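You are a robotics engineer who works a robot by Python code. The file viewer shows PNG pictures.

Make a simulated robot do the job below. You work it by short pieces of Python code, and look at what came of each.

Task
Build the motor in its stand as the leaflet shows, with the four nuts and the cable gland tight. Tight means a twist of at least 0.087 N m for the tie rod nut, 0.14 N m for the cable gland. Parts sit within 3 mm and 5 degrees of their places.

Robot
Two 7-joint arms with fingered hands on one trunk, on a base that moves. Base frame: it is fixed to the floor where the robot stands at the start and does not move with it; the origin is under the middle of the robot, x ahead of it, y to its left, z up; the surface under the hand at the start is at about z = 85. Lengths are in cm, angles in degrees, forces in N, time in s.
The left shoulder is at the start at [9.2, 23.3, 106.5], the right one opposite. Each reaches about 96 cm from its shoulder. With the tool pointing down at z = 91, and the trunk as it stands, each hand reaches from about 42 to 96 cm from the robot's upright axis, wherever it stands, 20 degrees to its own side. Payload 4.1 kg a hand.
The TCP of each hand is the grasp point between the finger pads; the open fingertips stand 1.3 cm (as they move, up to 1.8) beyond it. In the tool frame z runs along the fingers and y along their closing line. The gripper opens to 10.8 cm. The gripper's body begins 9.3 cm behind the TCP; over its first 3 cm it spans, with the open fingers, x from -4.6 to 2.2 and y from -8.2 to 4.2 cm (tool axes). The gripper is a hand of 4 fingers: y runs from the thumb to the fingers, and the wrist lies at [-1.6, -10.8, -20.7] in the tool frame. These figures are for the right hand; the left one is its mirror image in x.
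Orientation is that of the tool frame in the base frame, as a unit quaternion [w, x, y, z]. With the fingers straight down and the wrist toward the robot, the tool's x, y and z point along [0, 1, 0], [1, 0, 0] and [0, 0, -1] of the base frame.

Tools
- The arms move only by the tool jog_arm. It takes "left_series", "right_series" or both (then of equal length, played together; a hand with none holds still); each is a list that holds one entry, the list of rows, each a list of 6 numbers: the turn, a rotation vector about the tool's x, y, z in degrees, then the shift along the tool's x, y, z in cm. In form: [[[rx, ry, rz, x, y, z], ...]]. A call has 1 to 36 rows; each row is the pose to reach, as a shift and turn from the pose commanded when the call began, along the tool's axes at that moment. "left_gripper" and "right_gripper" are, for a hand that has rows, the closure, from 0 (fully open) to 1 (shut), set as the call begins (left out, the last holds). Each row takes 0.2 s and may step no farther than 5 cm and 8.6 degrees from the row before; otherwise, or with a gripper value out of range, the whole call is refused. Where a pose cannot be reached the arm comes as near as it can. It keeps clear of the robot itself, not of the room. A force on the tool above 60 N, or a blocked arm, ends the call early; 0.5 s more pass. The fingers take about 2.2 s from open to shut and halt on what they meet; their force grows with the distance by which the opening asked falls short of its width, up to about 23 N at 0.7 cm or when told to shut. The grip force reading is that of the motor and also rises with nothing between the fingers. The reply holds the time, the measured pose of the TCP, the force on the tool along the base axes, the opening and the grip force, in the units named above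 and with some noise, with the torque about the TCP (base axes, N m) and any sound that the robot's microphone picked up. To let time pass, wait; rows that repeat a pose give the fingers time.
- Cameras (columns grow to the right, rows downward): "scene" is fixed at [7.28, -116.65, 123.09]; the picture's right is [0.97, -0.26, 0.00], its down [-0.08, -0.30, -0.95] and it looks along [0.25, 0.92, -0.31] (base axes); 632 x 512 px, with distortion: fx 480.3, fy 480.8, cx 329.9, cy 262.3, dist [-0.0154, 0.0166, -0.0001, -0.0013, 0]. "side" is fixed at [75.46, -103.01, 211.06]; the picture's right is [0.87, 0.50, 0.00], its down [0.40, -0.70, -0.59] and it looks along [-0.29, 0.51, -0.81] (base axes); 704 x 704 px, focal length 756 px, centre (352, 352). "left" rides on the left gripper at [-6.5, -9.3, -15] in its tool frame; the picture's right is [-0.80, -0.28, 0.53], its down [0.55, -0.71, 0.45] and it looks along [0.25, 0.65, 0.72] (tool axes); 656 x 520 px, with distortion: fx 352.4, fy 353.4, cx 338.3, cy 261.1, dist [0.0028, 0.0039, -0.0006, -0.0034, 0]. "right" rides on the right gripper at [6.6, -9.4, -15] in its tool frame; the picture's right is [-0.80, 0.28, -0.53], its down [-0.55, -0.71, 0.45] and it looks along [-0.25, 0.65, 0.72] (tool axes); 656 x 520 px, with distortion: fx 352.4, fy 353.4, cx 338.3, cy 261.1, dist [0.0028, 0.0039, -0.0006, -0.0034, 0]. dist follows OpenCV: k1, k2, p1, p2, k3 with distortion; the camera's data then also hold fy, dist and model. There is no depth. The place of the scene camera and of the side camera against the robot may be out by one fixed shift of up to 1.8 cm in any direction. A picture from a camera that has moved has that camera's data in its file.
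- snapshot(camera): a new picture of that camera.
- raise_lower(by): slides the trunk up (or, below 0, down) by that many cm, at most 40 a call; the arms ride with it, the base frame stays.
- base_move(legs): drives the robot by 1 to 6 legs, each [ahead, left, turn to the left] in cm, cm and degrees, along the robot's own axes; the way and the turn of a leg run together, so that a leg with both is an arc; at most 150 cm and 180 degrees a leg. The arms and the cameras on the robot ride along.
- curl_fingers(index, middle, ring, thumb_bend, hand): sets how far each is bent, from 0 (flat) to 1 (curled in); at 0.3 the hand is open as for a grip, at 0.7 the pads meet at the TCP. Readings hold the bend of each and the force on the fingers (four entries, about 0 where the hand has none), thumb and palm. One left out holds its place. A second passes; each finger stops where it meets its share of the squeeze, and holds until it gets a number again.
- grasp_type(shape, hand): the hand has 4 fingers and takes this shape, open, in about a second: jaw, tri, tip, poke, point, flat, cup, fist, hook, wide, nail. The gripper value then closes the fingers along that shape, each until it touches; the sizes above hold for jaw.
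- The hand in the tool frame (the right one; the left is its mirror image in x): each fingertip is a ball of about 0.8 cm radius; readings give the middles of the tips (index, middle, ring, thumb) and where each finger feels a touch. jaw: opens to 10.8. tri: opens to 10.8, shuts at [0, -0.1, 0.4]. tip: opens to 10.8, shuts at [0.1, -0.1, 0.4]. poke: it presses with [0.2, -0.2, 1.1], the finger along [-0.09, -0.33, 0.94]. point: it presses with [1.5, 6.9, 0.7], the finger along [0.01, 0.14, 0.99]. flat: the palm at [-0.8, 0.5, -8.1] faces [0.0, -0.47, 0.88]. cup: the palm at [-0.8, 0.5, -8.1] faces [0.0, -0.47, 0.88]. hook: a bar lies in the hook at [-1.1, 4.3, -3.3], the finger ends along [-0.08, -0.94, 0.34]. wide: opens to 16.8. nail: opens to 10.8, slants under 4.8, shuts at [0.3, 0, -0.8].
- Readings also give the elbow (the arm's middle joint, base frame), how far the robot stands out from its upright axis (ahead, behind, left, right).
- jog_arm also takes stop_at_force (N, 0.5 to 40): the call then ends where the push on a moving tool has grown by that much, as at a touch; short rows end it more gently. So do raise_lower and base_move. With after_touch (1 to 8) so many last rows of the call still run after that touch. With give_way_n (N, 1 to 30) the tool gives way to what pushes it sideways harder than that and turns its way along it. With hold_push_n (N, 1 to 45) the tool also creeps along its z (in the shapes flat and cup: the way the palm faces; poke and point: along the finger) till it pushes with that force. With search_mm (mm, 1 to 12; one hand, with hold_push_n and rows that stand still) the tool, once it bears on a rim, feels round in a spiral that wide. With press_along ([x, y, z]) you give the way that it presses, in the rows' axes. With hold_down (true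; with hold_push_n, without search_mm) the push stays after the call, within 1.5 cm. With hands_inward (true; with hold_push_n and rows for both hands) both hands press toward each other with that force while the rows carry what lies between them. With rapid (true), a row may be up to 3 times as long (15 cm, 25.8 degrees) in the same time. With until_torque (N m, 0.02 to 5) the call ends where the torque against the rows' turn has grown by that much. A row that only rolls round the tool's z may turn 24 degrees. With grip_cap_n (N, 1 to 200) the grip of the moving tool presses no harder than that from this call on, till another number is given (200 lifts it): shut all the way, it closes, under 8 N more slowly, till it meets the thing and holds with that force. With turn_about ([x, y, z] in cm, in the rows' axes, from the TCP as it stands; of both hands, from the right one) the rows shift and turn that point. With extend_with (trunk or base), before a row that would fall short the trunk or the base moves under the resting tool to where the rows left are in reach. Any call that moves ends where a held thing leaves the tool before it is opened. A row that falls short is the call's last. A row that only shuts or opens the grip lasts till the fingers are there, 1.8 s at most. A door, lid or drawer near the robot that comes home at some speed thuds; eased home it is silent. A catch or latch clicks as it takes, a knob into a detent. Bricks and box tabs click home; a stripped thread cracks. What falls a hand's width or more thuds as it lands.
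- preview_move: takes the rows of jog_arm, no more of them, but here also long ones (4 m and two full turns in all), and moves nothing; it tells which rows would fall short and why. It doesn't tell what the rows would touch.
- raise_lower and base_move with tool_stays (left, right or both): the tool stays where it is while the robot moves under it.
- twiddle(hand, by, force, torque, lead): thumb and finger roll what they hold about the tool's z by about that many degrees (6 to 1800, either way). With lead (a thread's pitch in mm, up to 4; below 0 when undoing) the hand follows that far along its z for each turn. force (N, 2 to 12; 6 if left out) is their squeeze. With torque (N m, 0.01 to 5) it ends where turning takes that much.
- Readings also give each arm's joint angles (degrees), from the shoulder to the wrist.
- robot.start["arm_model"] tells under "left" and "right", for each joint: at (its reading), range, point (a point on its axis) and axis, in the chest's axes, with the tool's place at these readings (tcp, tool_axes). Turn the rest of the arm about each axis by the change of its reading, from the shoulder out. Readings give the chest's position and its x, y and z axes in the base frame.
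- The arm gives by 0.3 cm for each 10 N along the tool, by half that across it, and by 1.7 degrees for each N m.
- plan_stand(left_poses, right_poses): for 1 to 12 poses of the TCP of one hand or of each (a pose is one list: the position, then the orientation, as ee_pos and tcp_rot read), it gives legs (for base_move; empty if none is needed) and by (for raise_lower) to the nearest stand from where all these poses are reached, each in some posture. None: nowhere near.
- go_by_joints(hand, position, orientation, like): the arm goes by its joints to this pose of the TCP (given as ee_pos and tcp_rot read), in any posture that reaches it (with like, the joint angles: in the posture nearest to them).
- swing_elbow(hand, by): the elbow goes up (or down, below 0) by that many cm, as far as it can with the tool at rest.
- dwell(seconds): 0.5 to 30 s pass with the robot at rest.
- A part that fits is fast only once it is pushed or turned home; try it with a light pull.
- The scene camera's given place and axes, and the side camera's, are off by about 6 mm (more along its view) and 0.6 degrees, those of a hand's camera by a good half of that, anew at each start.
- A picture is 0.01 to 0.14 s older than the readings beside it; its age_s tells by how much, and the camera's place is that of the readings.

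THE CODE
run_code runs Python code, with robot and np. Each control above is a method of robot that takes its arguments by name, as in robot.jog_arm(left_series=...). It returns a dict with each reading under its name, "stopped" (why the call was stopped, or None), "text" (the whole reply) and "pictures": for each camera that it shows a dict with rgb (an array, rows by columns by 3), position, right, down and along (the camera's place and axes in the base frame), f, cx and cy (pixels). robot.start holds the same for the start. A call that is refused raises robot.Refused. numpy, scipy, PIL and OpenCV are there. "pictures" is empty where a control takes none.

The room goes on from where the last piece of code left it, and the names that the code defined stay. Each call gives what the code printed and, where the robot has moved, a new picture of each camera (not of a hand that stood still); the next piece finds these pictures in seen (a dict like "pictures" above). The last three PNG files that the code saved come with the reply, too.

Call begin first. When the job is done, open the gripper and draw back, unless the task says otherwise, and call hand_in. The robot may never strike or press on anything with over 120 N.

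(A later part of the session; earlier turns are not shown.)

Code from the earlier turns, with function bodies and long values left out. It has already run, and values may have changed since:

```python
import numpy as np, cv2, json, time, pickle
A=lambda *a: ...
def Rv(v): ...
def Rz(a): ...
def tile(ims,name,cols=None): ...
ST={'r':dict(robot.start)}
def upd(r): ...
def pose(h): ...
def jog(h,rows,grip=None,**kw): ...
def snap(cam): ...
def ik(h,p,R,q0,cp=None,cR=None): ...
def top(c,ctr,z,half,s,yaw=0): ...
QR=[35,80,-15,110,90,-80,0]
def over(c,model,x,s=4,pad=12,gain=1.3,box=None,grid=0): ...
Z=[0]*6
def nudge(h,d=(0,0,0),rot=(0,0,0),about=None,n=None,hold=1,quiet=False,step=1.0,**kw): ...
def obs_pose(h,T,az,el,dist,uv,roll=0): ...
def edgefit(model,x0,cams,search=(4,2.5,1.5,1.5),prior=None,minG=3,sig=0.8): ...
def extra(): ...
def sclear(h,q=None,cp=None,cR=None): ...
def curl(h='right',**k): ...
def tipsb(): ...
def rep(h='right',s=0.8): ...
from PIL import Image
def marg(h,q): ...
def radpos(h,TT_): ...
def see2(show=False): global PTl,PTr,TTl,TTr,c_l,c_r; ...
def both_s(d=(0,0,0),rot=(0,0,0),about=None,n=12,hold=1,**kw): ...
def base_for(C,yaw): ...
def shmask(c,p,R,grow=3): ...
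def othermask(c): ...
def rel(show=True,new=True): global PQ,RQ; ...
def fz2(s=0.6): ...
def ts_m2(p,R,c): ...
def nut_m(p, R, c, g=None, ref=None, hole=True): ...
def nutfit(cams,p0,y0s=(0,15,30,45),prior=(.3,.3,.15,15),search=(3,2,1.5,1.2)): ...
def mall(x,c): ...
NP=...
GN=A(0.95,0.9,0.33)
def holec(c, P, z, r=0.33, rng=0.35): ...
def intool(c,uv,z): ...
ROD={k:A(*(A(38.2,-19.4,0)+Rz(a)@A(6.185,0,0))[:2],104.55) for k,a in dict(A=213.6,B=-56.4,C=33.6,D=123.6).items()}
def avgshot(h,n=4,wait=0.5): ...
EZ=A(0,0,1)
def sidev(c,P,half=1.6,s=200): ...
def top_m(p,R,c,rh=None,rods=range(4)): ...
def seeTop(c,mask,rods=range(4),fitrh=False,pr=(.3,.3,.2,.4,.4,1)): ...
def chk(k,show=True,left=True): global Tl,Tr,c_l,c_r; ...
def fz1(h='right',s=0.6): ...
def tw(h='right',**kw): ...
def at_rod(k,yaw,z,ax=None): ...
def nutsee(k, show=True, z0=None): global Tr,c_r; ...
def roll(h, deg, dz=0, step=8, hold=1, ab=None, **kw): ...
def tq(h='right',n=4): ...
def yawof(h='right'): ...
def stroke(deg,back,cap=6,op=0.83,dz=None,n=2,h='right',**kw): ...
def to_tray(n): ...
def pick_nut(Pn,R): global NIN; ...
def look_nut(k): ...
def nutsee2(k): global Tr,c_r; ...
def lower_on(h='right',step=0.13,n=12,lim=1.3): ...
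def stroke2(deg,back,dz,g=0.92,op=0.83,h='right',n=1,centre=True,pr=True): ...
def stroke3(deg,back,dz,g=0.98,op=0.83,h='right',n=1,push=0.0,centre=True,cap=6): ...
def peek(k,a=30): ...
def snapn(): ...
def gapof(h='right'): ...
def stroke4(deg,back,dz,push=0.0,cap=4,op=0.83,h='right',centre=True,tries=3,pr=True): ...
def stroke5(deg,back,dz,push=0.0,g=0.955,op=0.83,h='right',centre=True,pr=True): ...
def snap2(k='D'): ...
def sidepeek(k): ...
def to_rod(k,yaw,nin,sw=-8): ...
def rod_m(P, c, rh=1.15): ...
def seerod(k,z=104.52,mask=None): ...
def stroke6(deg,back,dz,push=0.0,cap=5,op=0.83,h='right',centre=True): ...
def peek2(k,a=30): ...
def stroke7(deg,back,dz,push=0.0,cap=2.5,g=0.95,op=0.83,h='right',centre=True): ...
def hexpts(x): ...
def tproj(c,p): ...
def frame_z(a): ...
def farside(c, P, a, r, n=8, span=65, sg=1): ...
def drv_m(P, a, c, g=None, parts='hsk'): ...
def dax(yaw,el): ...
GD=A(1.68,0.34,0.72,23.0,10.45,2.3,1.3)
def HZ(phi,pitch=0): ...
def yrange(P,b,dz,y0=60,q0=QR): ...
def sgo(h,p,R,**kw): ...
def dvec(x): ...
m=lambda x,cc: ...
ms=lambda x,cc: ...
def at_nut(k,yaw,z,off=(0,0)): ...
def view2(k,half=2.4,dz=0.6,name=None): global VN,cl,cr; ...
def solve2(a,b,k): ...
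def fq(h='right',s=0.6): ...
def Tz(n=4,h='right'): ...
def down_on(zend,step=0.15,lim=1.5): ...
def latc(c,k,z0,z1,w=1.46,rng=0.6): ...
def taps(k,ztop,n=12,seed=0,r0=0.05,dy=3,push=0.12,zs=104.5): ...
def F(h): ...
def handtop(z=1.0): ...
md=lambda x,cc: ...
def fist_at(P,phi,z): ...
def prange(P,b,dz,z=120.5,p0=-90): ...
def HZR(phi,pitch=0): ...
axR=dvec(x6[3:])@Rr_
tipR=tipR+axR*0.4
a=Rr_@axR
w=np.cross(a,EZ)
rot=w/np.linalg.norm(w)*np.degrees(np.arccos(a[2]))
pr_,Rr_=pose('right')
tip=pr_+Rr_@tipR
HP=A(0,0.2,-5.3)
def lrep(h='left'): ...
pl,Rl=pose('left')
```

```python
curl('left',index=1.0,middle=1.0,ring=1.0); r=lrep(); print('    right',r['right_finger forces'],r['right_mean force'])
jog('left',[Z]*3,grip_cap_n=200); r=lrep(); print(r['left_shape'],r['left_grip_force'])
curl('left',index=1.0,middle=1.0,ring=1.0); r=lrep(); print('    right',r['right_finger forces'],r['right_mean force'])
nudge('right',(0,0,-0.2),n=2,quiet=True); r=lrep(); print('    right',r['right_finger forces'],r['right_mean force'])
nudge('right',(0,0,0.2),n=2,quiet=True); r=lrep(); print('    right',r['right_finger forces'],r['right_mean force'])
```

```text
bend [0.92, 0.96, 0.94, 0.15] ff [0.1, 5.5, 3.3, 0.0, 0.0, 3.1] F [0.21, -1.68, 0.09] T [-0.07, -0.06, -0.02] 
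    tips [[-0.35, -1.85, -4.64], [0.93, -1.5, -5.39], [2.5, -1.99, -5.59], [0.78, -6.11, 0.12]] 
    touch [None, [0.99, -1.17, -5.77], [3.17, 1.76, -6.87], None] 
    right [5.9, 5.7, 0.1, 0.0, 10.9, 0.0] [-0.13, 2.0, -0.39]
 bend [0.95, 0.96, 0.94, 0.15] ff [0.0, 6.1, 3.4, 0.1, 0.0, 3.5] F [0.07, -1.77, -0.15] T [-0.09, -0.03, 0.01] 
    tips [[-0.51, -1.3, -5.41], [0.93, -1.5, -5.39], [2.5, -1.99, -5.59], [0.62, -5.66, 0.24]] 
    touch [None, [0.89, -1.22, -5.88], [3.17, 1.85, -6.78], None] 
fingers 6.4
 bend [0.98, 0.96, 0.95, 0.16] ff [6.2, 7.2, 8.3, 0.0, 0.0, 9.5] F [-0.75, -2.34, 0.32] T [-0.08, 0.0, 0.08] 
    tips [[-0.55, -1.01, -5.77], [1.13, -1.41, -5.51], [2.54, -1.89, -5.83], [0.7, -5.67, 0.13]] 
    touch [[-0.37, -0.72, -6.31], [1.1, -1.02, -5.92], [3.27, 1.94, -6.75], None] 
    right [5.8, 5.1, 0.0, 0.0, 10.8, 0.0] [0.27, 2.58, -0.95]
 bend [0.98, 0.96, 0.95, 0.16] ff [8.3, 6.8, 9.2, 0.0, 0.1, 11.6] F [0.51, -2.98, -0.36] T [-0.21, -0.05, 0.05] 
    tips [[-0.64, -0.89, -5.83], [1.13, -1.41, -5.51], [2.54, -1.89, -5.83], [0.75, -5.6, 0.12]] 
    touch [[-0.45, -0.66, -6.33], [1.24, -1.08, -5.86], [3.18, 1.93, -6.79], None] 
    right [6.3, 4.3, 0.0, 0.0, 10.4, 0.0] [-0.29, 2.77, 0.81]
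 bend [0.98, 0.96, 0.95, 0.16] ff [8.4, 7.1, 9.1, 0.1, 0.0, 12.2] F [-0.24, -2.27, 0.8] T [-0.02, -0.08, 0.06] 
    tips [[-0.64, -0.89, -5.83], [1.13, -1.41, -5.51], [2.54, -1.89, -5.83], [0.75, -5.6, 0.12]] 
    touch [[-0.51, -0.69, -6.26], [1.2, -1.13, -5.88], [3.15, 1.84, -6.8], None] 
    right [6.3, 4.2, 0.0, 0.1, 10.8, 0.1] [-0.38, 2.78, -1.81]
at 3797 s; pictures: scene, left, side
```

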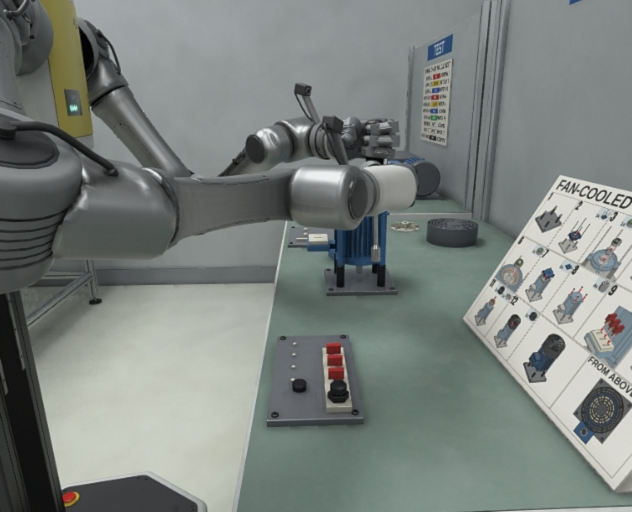

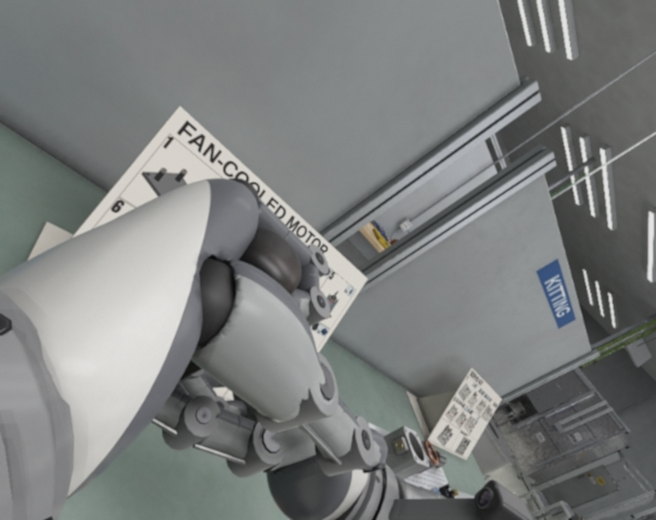

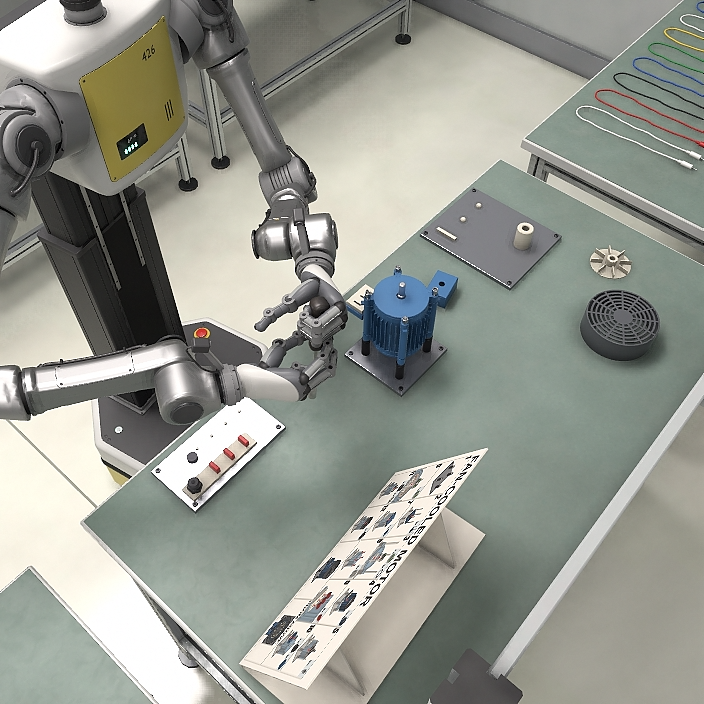

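```python
jog('right',[Z]*4,grip=0.72); r=lrep(); print('    right',r['right_finger forces'],r['right_mean force'])
jog('right',[Z]*3,grip=0.5)
nudge('right',(0,0,-2),step=1,quiet=True); pr_,Rr_=pose('right'); nudge('right',-Rr_[:,2]*8,step=1.5); r=lrep()
cr=avgshot('right',2); cl=avgshot('left',2)
```

```text
bend [0.98, 0.96, 0.95, 0.16] ff [8.3, 6.5, 7.2, 0.0, 0.1, 13.2] F [0.17, -0.11, -0.36] T [-0.06, -0.01, -0.01] 
    tips [[-0.64, -0.89, -5.83], [1.13, -1.41, -5.51], [2.6, -1.91, -5.92], [0.75, -5.6, 0.12]] 
    touch [[-0.54, -0.57, -6.34], [1.11, -1.09, -5.9], [3.03, 1.77, -6.95], None] 
    right [0.1, 0.1, 0.0, 0.1, 0.2, 0.1] [-0.28, 0.17, 0.22]
[r] t=3803 p=[ 33.29 -49.11 110.5 ] yaw=-5.1 tilt=86.5 F=[ 0.2  0.4 -0.2] T=[0.02 0.01 0.  ] w=5.44 g=0.0 ff=[0.1, 0.1, 0.1, 0.0, 0.0, 0.1]  
 bend [0.98, 0.96, 0.95, 0.16] ff [8.4, 6.5, 6.8, 0.0, 0.0, 13.3] F [-0.06, 0.14, -0.34] T [-0.05, 0.02, -0.02] 
    tips [[-0.64, -0.89, -5.83], [1.13, -1.41, -5.51], [2.6, -1.91, -5.92], [0.75, -5.6, 0.12]] 
    touch [[-0.53, -0.56, -6.3], [1.06, -1.06, -5.95], [3.09, 1.81, -6.93], None]
at 3805 s; pictures: scene, right, side
```

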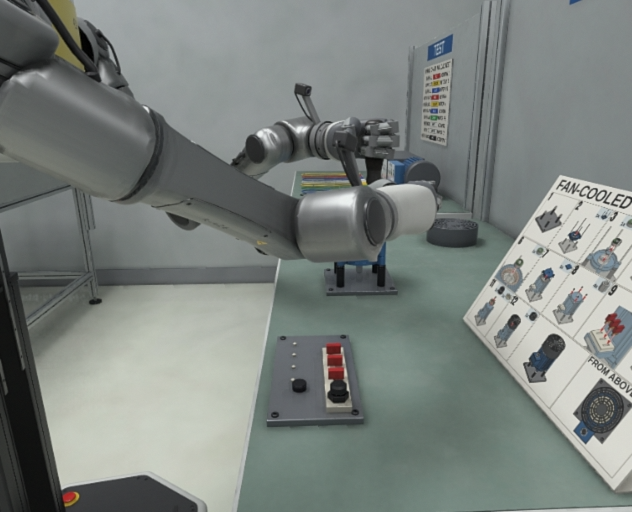

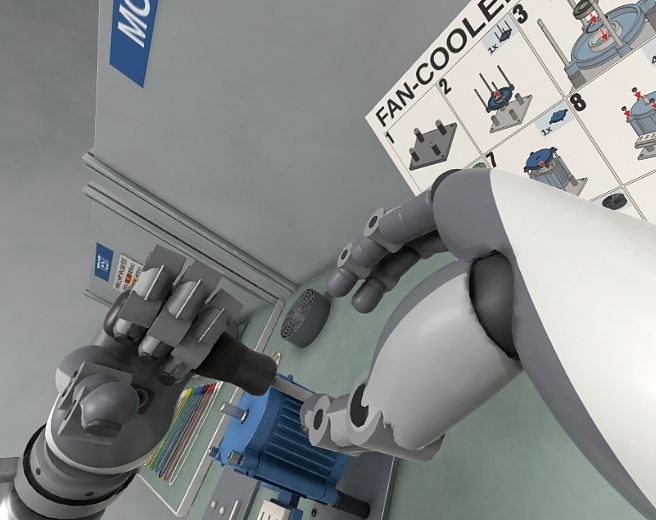

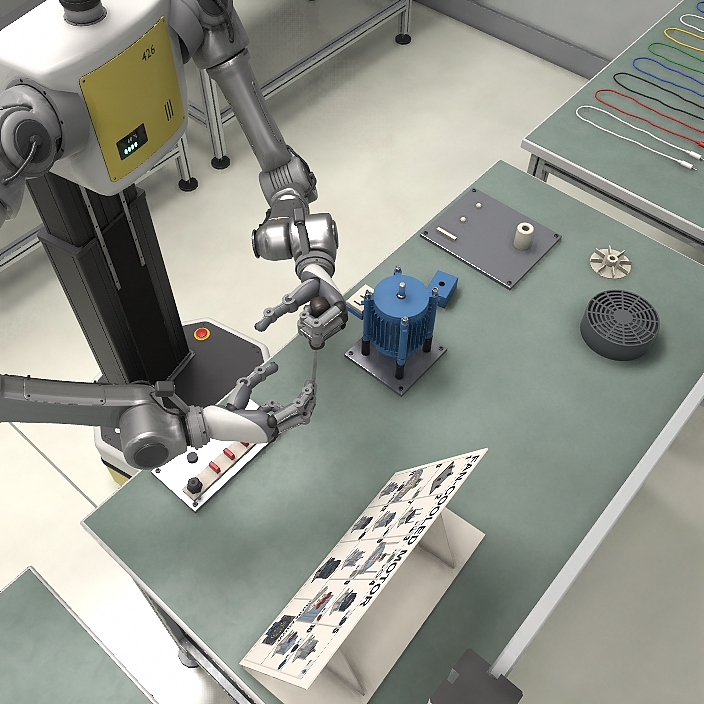

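```python
def handpts(h,p,R):
    s=1 if h=='right' else -1
    P=[(s*x,y,z) for x in (-5.1,2.5) for y,z in ((-3,1.3),(3,1.3),(5,-4),(5,-9),(-5,-5),(-5,-12))]+[(s*6.6,-9.4,-15),(s*-1.6,-10.8,-20.7)]
    return A(p)+A(P)@R.T
def mclear(h,p,R):
    P=handpts(h,p,R); r=np.hypot(P[:,0]-38.2,P[:,1]+19.4); return round(float(np.hypot(np.maximum(r-7.6,0),np.maximum(P[:,2]-105,0)).min()),1),round(float(P[:,2].min()),1),round(float(P[:,2].max()),1)
Tg=A(38,-20,105)
for az in (-100,-130):
  for el in (15,):
    for dist,uv in ((22,(150,250)),(22,(100,330)),(26,(230,200)),(22,(150,130))):
        p,R=obs_pose('right',Tg,az,el,dist,uv); q,e=ik('right',p,R,A(QR))
        print(az,el,dist,uv,p.round(1),'tilt %.0f'%np.degrees(np.arccos(-R[2,2])),mclear('right',p,R),q.round(),'e%.1f'%e,sclear('right',q)['leaf'])
```

```text
-100 15 22 (150, 250) [ 46.3 -27.5 107.1] tilt 47 (2.3, 104.0, 116.9) [ 39.  29. -21.  85. 103. -48. -56.] e0.0 16.9
-100 15 22 (100, 330) [ 46.1 -26.8 110.7] tilt 59 (2.8, 107.5, 119.7) [ 37.  24. -12.  83. 112. -52. -66.] e0.0 16.3
-100 15 26 (230, 200) [ 44.1 -31.4 104.6] tilt 34 (1.7, 101.8, 115.6) [ 40.  34. -24.  86. 100. -57. -52.] e0.0 17.5
-100 15 22 (150, 130) [ 47.5 -30.9 102.8] tilt 32 (3.8, 100.2, 114.8) [ 40.  34. -32.  89.  83. -43. -34.] e0.0 17.5
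-130 15 22 (150, 250) [ 41.4 -30.6 107.1] tilt 47 (2.4, 104.0, 116.9) [ 20.  29. -30. 112.  28. -28.  10.] e0.0 28.2
-130 15 22 (100, 330) [ 41.6 -30.  110.7] tilt 59 (2.9, 107.5, 119.7) [ 19.  27. -27. 112.  32. -16.   3.] e0.0 28.3
-130 15 26 (230, 200) [ 37.5 -32.9 104.6] tilt 34 (1.9, 101.8, 115.6) [ 21.  38. -32. 118.  38. -38.   8.] e0.0 29.8
-130 15 22 (150, 130) [ 40.8 -34.1 102.8] tilt 32 (4.1, 100.2, 114.8) [ 22.  32. -33. 113.  17. -44.  25.] e0.0 28.7
at 3805 s; pictures: none, as the robot has not moved
```

```python
def OBS(T,az,el=12,dist=26,uv=(130,170)): return obs_pose('right',A(T),az,el,dist,uv)
for az in (-95,-165):
    p,R=OBS(A(38,-20,106),az); print(p.round(1),mclear('right',p,R))
HP=A(0,0.3,-6.8)
sgo('left',*fist_at((34,-38),-95,130),step=2,quiet=True); sgo('left',*fist_at((38,-22),-95,130),step=2)
p,R=OBS(A(38,-22,111),-105); sgo('right',p+A(0,-6,0),R,step=2,astep=5,quiet=True); sgo('right',p,R,step=2); print(ST['r']['right_joint angles'])
CS=[]
for phi in (-60,-105,-150):
    pl,Rl=pose('left'); cur=np.degrees(np.arctan2(Rl[1,2],Rl[0,2]))
    nudge('left',(0,0,0),(0,0,phi-cur),about=A(38,-22,130),hold=2); print(ST['r']['left_joint angles'],ST['r']['left_elbow'])
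    c=avgshot('right',2); c['lp'],c['lR']=pose('left'); CS.append(c)
tile([sidev(c,A(38,-22,116),9,30) for c in CS],'m7.png')
```

```text
[ 48.3 -32.9 106.2] (6.0, 103.2, 116.3)
[ 29.4 -34.1 106.2] (6.3, 103.2, 116.3)
[l] t=3809 p=[ 37.17 -28.85 129.96] yaw=-5.0 tilt=90.1 F=[ 0.2  0.3 -0.1] T=[-0.07 -0.01  0.01] w=6.28 g=16.9 ff=[8.3, 6.3, 6.1, 0.1, 0.0, 13.8]  
[r] t=3814 p=[ 45.87 -36.41 110.99] yaw=57.2 tilt=41.2 F=[-0.7  0.6 -0.8] T=[-0.05  0.01 -0.02] w=5.44 g=0.1 ff=[0.0, 0.1, 0.0, 0.0, 0.0, 0.1]  
[52.5, 60.0, -69.9, 92.0, 7.5, 14.9, 64.1]
[l] t=3816 p=[ 41.11 -28.03 129.86] yaw=30.1 tilt=89.8 F=[ 0.1 -0.5 -1.3] T=[-0.02 -0.04  0.  ] w=6.3 g=17.7 ff=[8.9, 5.9, 5.3, 0.0, 0.0, 14.7]  
[37.7, 11.9, -37.7, 115.3, -16.3, -57.8, 131.9] [7.61, 4.8, 105.21]
[l] t=3819 p=[ 35.91 -28.47 129.8 ] yaw=-14.7 tilt=89.7 F=[ 0.2  0.5 -1.5] T=[-0.04  0.01 -0.02] w=6.29 g=16.9 ff=[8.4, 5.4, 4.9, 0.0, 0.0, 14.2]  
[54.1, 46.0, -54.4, 114.6, 44.8, -10.6, 115.8] [12.15, 22.75, 121.59]
[l] t=3823 p=[ 31.89 -24.98 129.97] yaw=-60.2 tilt=90.1 F=[-0.4  0.8 -1.2] T=[-0.03  0.01  0.  ] w=6.33 g=15.7 ff=[8.1, 5.1, 4.1, 0.1, 0.1, 13.8]  
[91.4, 44.0, -109.7, 79.5, 30.1, 70.0, 146.0] [19.06, 14.87, 139.5]
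at 3823 s; pictures: scene, right, left, side, m7.png
```

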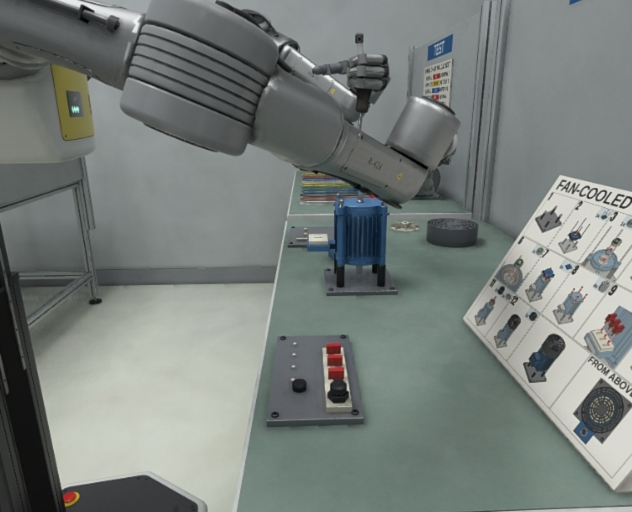

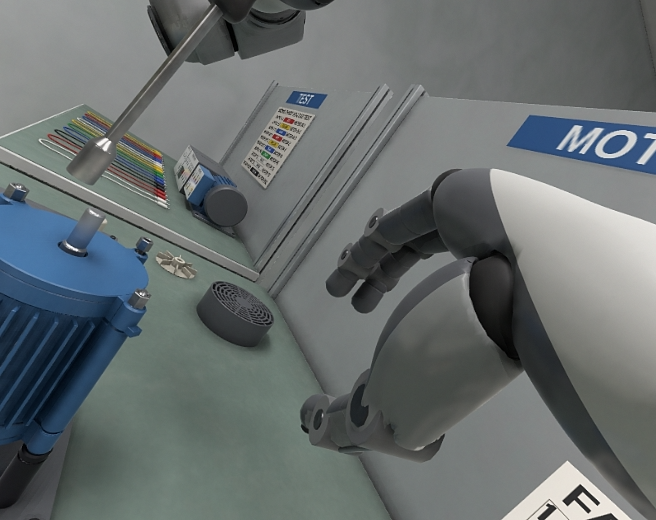

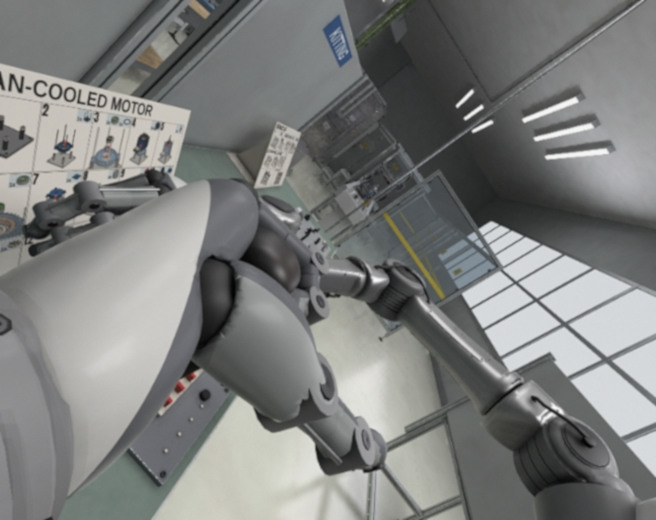

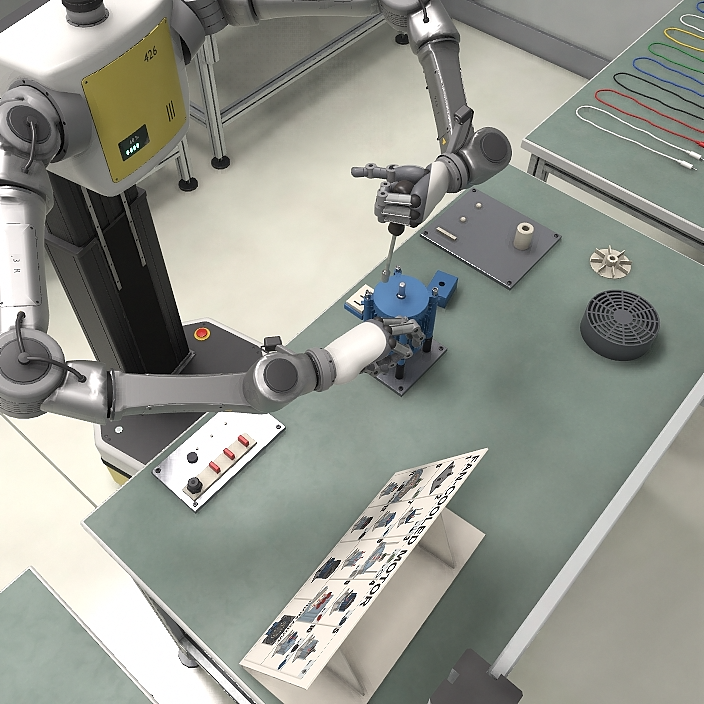

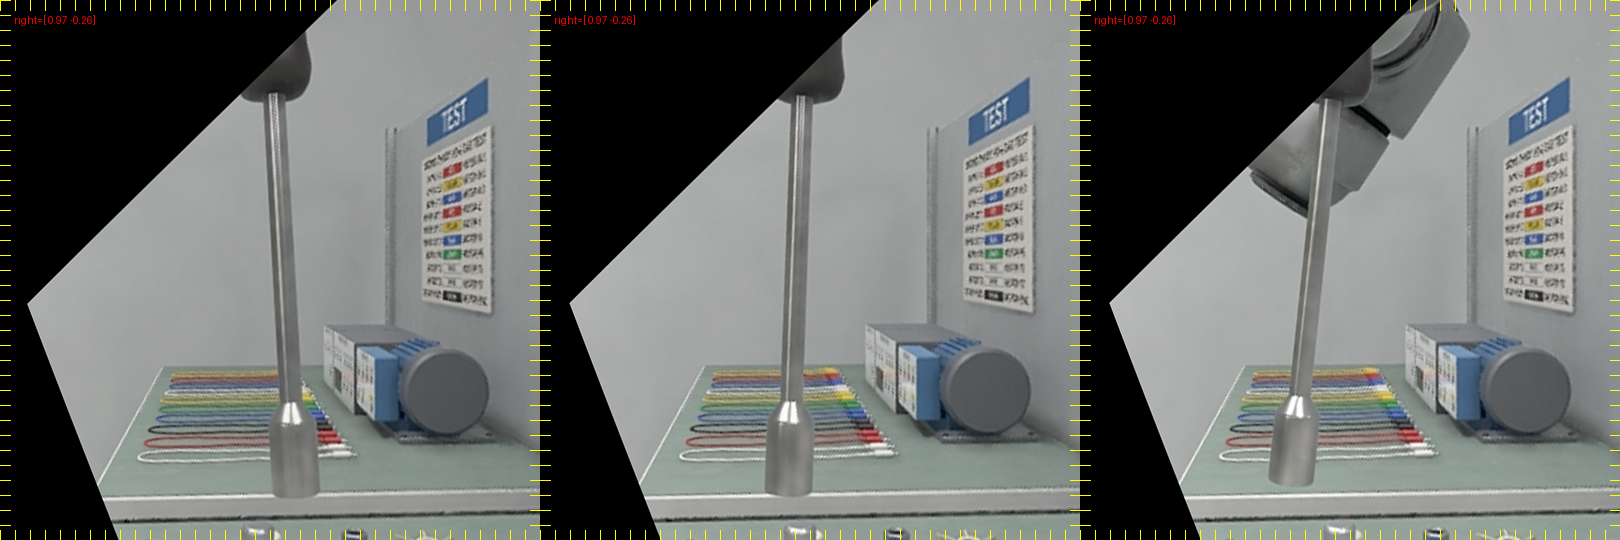

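```python
def tvec(x):
    a=A(-1,np.tan(np.radians(x[0])),np.tan(np.radians(x[1]))); return a/np.linalg.norm(a)
def dl_m(x,c,parts='sk'): return drv_m(c['lp']+c['lR']@x[:3],c['lR']@tvec(x[3:5]),c,parts=parts)
GD[1]=0.35; GD[2]=0.745
# start values from the picture: tip offsets along the picture's right
x0=A(20.8,-0.6,-4.9,2.5,-5.5)
best=None
for dy_ in (-1,0,1):
  for dz_ in (-0.7,0,0.7):
    xx,inf=edgefit(dl_m,x0+A(0,dy_,dz_,-dy_*2.7,-dz_*2.7),CS,search=(7,5,3,2),prior=[1,1,1,5,5]); sc=int(inf.split()[1].split('/')[0])*float(inf.split()[-1])
    if best is None or sc>best[0]: best=(sc,xx,inf)
XD=best[1]; print(XD.round(2),best[2], 'handle at x=0',(XD[:3]+tvec(XD[3:])*XD[0]).round(2))
tile([over(c,dl_m,XD,3,pad=15) for c in CS],'m8.png')
nudge('left',(0,0,0),(0,0,50),about=A(38,-22,130),hold=1,quiet=True)
upd(robot.raise_lower(by=8,tool_stays='both')); print(extra())
upd(robot.swing_elbow(hand='left',by=-15)); print(ST['r']['left_joint angles'],ST['r']['left_elbow'],ST['r']['right_joint angles'])
curl('left',index=1.0,middle=1.0,ring=1.0); r=lrep()
```

```text
[20.77 -0.39 -4.88  2.01 -6.42] used 135/135 med 0.25px in 0.87 handle at x=0 [ 0.14  0.34 -7.2 ]

[27.6, 4.9, -12.1, 113.9, 59.3, -55.1, 62.5] [1.99, 2.51, 108.93] [45.5, 53.5, -67.6, 84.6, 6.8, 18.4, 57.2]
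 bend [0.98, 0.97, 0.96, 0.16] ff [8.8, 8.1, 8.7, 0.0, 0.0, 20.9] F [0.04, 0.44, -0.9] T [-0.03, -0.04, -0.01] 
    tips [[-0.65, -0.82, -6.03], [1.03, -1.3, -5.61], [2.68, -1.79, -5.96], [0.75, -5.6, 0.12]] 
    touch [[-0.63, -0.68, -6.26], [0.97, -0.98, -6.0], [2.62, -1.22, -5.84], None]
at 3831 s; pictures: scene, left, side, m8.png
```

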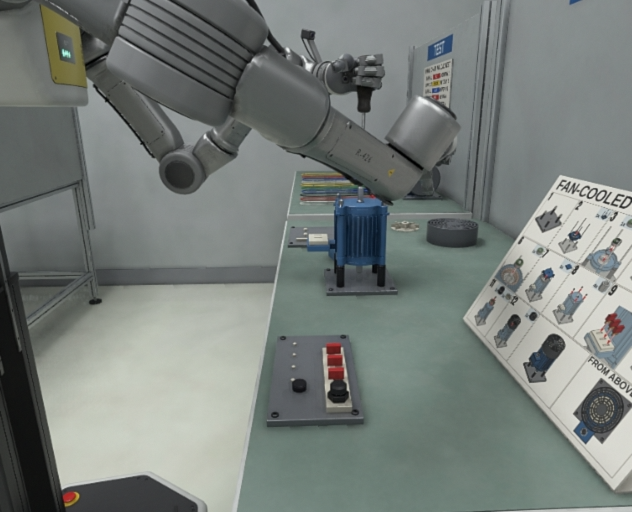

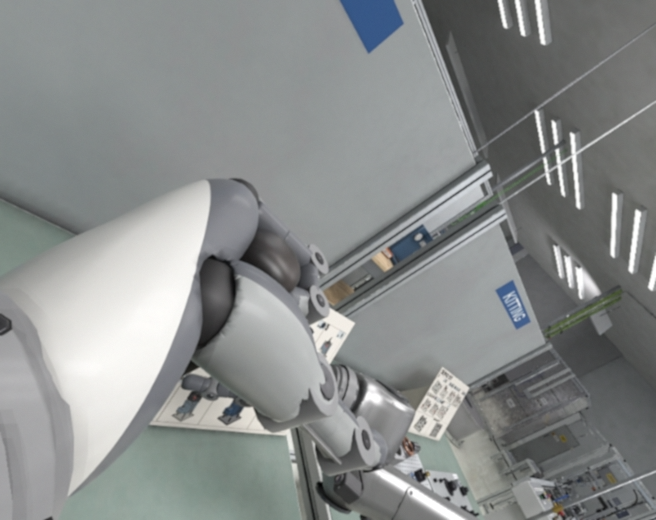

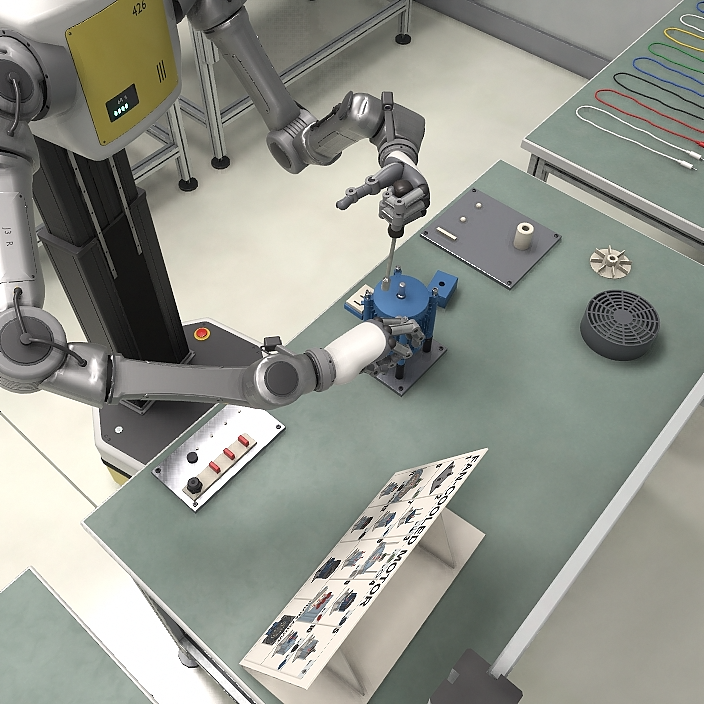

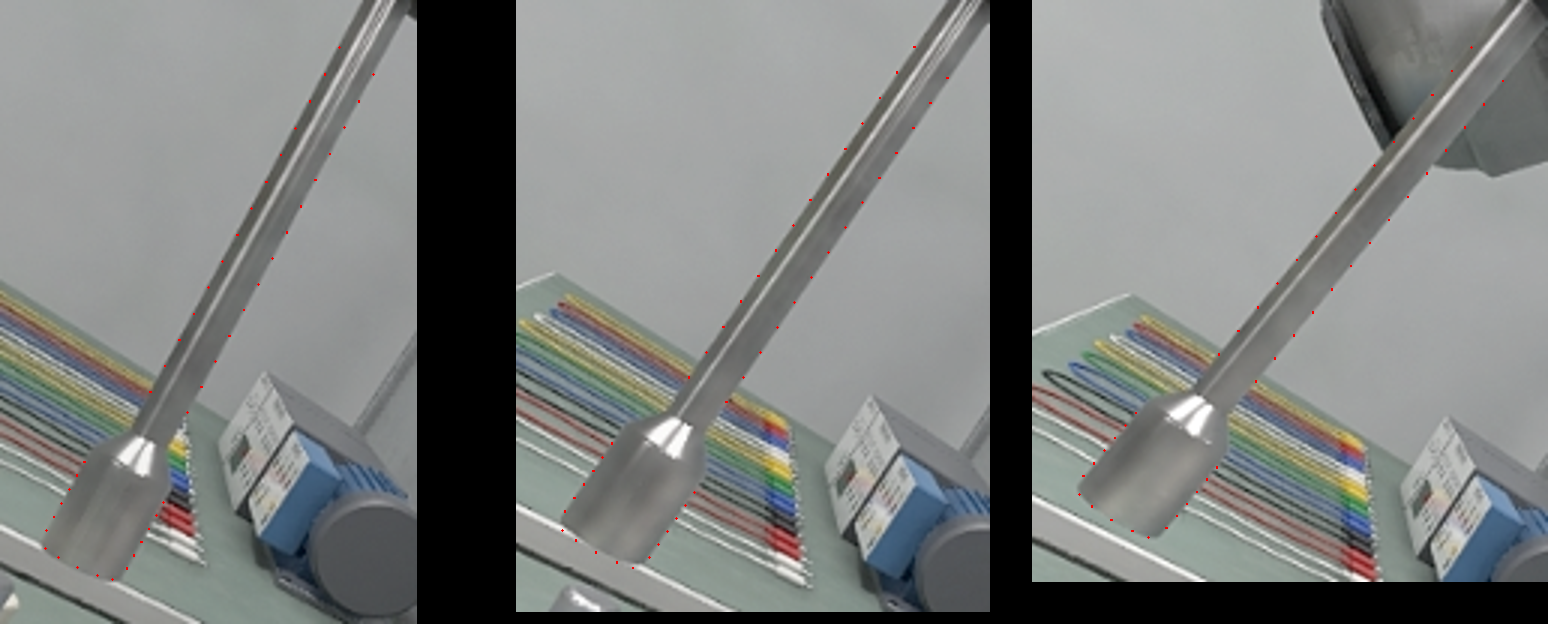

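```python
def align(a,b):
    w=np.cross(a,b); s=np.linalg.norm(w); return Rv(w/s*np.degrees(np.arctan2(s,a@b))) if s>1e-9 else np.eye(3)
def fpose(P,phi):
    R=Rz(phi)@align(HZ(0)@tvec(XD[3:]),EZ)@HZ(0); return A(P)-R@XD[:3],R
def lphi():
    R=pose('left')[1]; Q=R@(align(HZ(0)@tvec(XD[3:]),EZ)@HZ(0)).T; return np.degrees(np.arctan2(Q[1,0]-Q[0,1],Q[0,0]+Q[1,1]))
def ltip(): p,R=pose('left'); return p+R@XD[:3]
def orbit(deg,dz=0,step=4,about=None,hold=1,**kw):
    ab=ltip() if about is None else A(about)
    return nudge('left',(0,0,dz),(0,0,-deg),about=ab,n=max(1,int(np.ceil(abs(deg)/step))),hold=hold,quiet=True,**kw)
def rshot(n=2,m=4):
    c=avgshot('right',n); P=[];Rs=[]
    c['lp'],c['lR']=pose('left'); return c
sgo('left',*fpose((38,-22,119),-70),step=2,astep=4)
p,R=OBS(A(38,-22,119),-105,el=-22,dist=22,uv=(170,230)); print(p,mclear('right',p,R)); sgo('right',p,R,step=2,astep=5); print(ST['r']['right_joint angles'])
CS=[]
for i in range(3):
    if i: orbit(40)
    CS.append(rshot()); print(round(lphi(),1),ltip().round(2),ST['r']['left_joint angles'],ST['r']['left_elbow'])
xx,inf=edgefit(dl_m,XD,CS,search=(7,5,3,2),prior=[1,1,1,5,5]); print(xx.round(2),inf)
tile([over(c,dl_m,xx,3,pad=15) for c in CS],'m8.png')
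tile([top(c,c['lp']+c['lR']@xx[:3],(c['lp']+c['lR']@xx[:3])[2],1.2,220) for c in CS],'m9.png')
```

```text
[l] t=3833 p=[ 40.12 -28.67 139.05] yaw=19.7 tilt=83.6 F=[-0.2 -0.5 -1.3] T=[-0.09 -0.03 -0.04] w=6.42 g=23.4 ff=[8.6, 8.1, 8.9, 0.0, 0.1, 20.9]  
[ 45.45 -30.04 117.  ] (9.2, 109.9, 123.5)
[r] t=3835 p=[ 45.35 -30.09 116.97] yaw=66.9 tilt=80.1 F=[ 1.  -0.3  0.3] T=[ 0.06 -0.01 -0.05] w=5.44 g=0.1 ff=[0.0, 0.0, 0.0, 0.0, 0.0, 0.0]  
[36.2, 33.3, -50.4, 69.3, 15.1, 51.6, 39.0]
-70.0 [ 38.02 -21.87 118.96] [35.9, -0.1, -23.0, 119.2, 4.3, -62.9, 97.8] [5.83, -2.29, 112.21]
-110.1 [ 37.95 -21.85 118.99] [45.1, 29.2, -25.1, 115.0, 74.9, -44.6, 74.7] [11.06, 15.16, 121.03]
-150.1 [ 38.07 -21.76 119.1 ] [57.1, 24.7, -17.0, 84.3, 124.5, -81.3, 33.7] [16.46, 10.68, 126.55]
[20.79 -0.35 -4.87  1.53 -7.31] used 111/135 med 0.39px in 0.63
at 3842 s; pictures: scene, right, left, side, m8.png, m9.png
```

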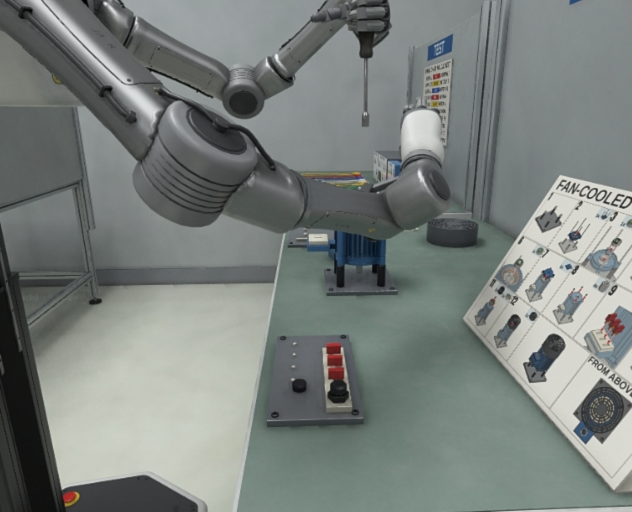

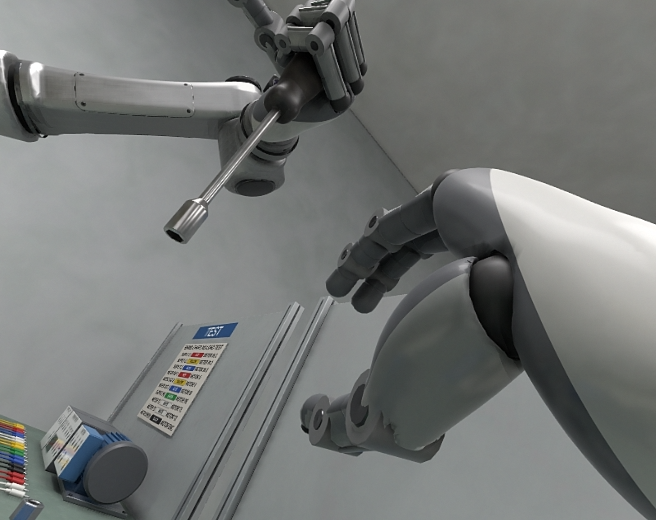

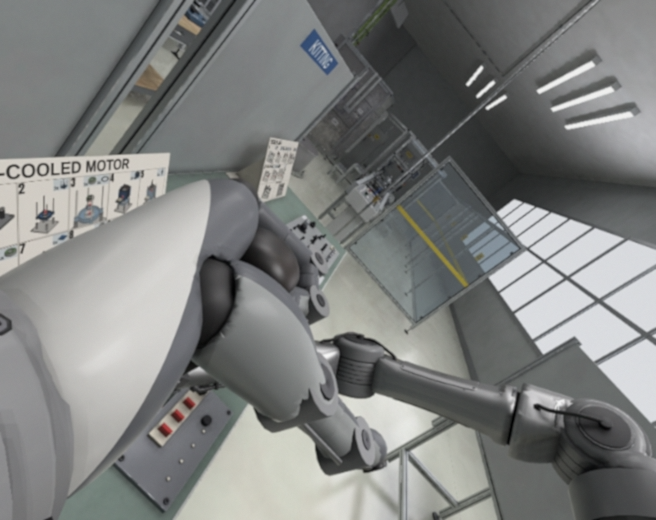

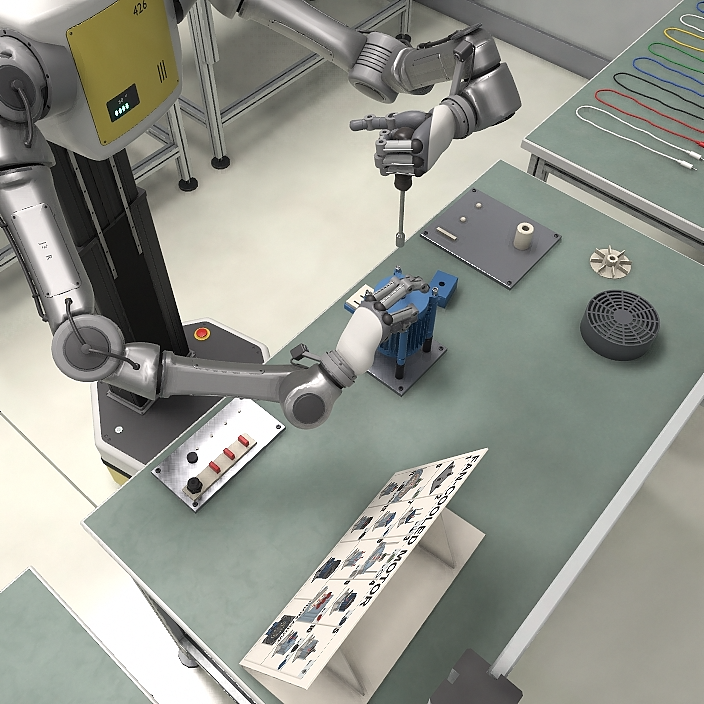

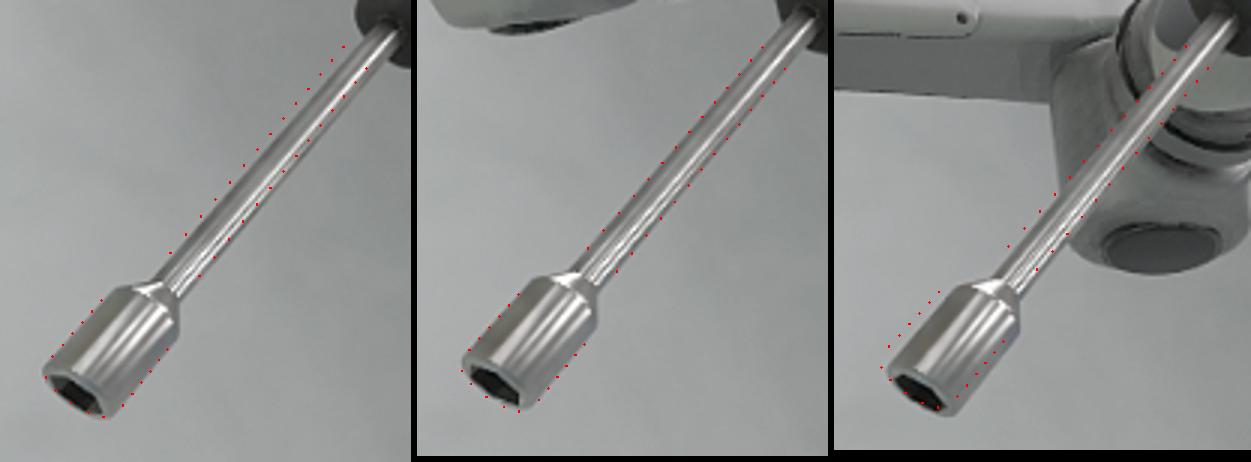

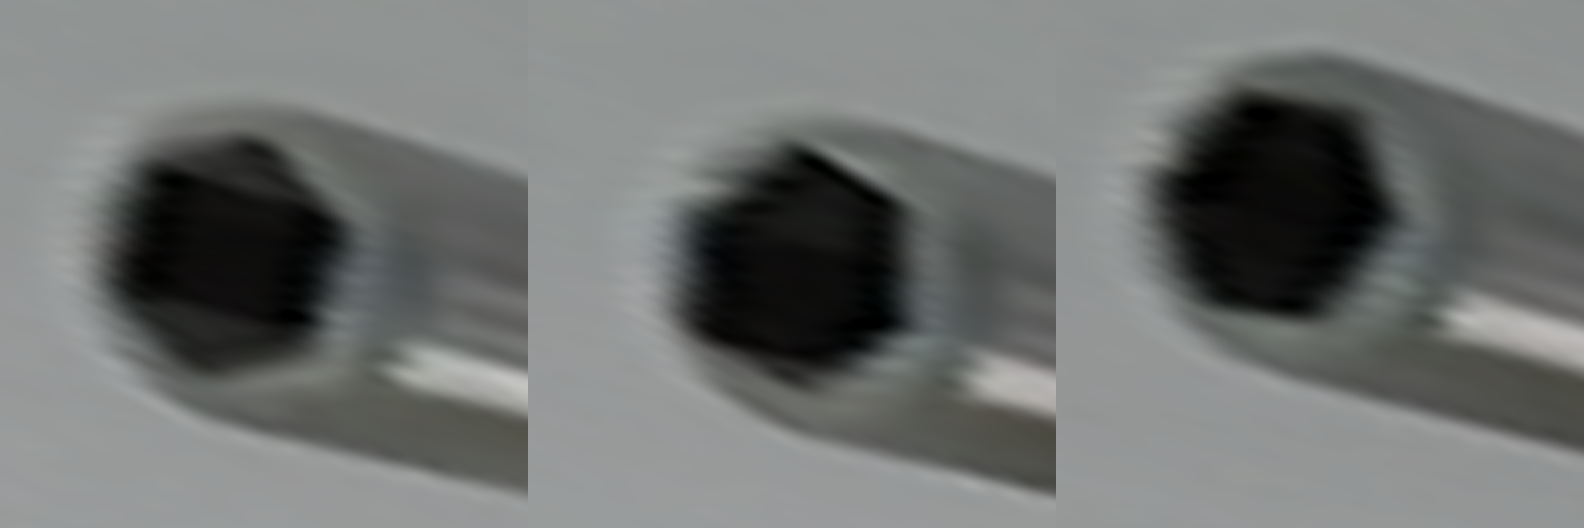

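```python
XD=(XD+xx)/2; HEX=22
def find_obs(k,azs=(-70,-90,-110,-130,-150,-170),els=(30,),dists=(20,23),show=6):
    out=[]
    for az in azs:
      for el in els:
        for dist in dists:
          for uv in ((120,200),(120,300),(170,380),(200,280),(110,400)):
            p,R=obs_pose('right',ROD[k],az,el,dist,uv); mc=mclear('right',p,R)
            if mc[0]<4: continue
            q,e=ik('right',p,R,A(ST['r']['right_joint angles']))
            if e>0.1 or marg('right',q)<8: continue
            sc=sclear('right',q)
            if min(sc['leaf'],sc['bench'])<6: continue
            P=handpts('right',p,R); dd=np.hypot(*(P[:,:2]-ROD[k][:2]).T).min()
            out.append((dist,-mc[0],az,el,uv,p.round(1),round(dd,1),q.round(),sc['leaf']))
    out.sort(key=lambda o:o[:2])
    for o in out[:show]: print(o)
find_obs('B',show=10)
```

```text
(20, -8.5, -130, 30, (120, 200), array([ 46.3, -36.1, 105.4]), np.float64(9.8), array([ 36.,  44., -55.,  97.,  13., -28.,  48.]), 25.0)
(20, -8.1, -110, 30, (120, 200), array([ 50. , -33.8, 105.4]), np.float64(9.8), array([ 58.,  47., -85.,  76.,  10.,   8.,  65.]), 18.6)
(20, -8.0, -150, 30, (120, 200), array([ 42.1, -37. , 105.4]), np.float64(9.8), array([ 18.,  22., -32., 106.,  -6., -53.,  39.]), 30.9)
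(20, -7.3, -90, 30, (120, 200), array([ 52.6, -30.4, 105.4]), np.float64(9.8), array([ 66.,  33., -94.,  42.,   2.,  45.,  71.]), 12.6)
(20, -6.7, -170, 30, (120, 200), array([ 37.8, -36.4, 105.4]), np.float64(9.8), array([  8.,  -6., -20., 106., -34., -60.,  32.]), 36.1)
(20, -6.2, -110, 30, (120, 300), array([ 49.5, -30.2, 108.8]), np.float64(7.2), array([ 53.,  43., -74.,  71.,   7.,  22.,  59.]), 18.4)
(20, -6.2, -130, 30, (120, 300), array([ 47.1, -32.6, 108.8]), np.float64(7.2), array([ 34.,  41., -51.,  93.,  10., -11.,  44.]), 24.5)
(20, -5.9, -90, 30, (120, 300), array([ 51. , -27.2, 108.8]), np.float64(7.2), array([ 63.,  29., -86.,  35.,   4.,  59.,  64.]), 12.7)
(20, -5.7, -150, 30, (120, 300), array([ 44. , -34. , 108.8]), np.float64(7.2), array([ 17.,  20., -29., 104.,  -5., -36.,  31.]), 30.3)
(20, -5.4, -130, 30, (110, 400), array([ 46.8, -29.8, 112.1]), np.float64(4.9), array([ 33.,  39., -49.,  90.,  10.,   4.,  41.]), 24.1)
at 3842 s; pictures: none, as the robot has not moved
```

```python
def watch(k,az,el=30,dist=19,uv=(140,260),via=True):
    p,R=obs_pose('right',ROD[k],az,el,dist,uv); print('obs',p.round(1),mclear('right',p,R))
    p0,R0=pose('right')
    if via:
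        sgo('right',A(p0[0],p0[1],max(p0[2],113)),R0,step=2,quiet=True); sgo('right',A(p[0],p[1],max(p[2],113)),R,step=2,astep=5,quiet=True)
    sgo('right',p,R,step=2,astep=5,quiet=True); print('  q',ST['r']['right_joint angles'],sclear('right'))
def see_nut(k,ztop):
    global NP,NA,cN
    cN=rshot(3); p,y,inf=nutfit([cN],A(ROD[k][0],ROD[k][1],ztop),prior=(.3,.3,.01,15),search=(5,3,2,1.5)); NP,NA=p,y%60
    print('nut',p.round(2),'flats %.1f'%NA,inf); return over(cN,lambda x,cc:nut_m(p,Rz(y),cc),None,12,pad=14)
print(GN)
p0,R0=pose('right'); sgo('right',p0+A(1,-6,0),R0,step=2,quiet=True)
watch('B',-135)
sgo('left',*fpose((ROD['B'][0],ROD['B'][1],112),-80),step=2,astep=4); sgo('left',*fpose((ROD['B'][0],ROD['B'][1],107),-80),step=1); print(ST['r']['left_joint angles'],sclear('left'))
im=see_nut('B',104.28); im.save('n1.png')
```

```text
[0.95 0.9  0.33]
obs [ 46.5 -33.2 106.6] (6.2, 103.9, 118.0)
  q [33.4, 40.2, -51.7, 95.7, 5.2, -22.8, 49.1] {'rotor': 66.2, 'rods': 18.5, 'leaf': 25.7, 'lid': 42.3, 'bench': 23.9}
[l] t=3853 p=[ 42.52 -31.71 131.98] yaw=9.8 tilt=83.5 F=[-0.1  0.6 -1.2] T=[-0.07  0.02 -0.01] w=6.42 g=22.1 ff=[8.8, 7.9, 8.9, 0.0, 0.0, 20.0]  
[l] t=3855 p=[ 42.66 -31.79 126.98] yaw=10.2 tilt=83.0 F=[-0.6  0.2 -1. ] T=[-0.11 -0.08  0.02] w=6.42 g=22.6 ff=[8.7, 7.9, 8.7, 0.0, 0.1, 19.8]  
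[33.0, 12.3, -34.8, 105.1, 12.2, -36.5, 103.1] {'rotor': 42.7, 'rods': 17.4, 'leaf': 43.4, 'lid': 28.8, 'bench': 31.7}
nut [ 41.57 -24.76 104.28] flats 44.6 used 45/50 med 0.45px in 0.67
at 3855 s; pictures: scene, right, left, side, n1.png
```

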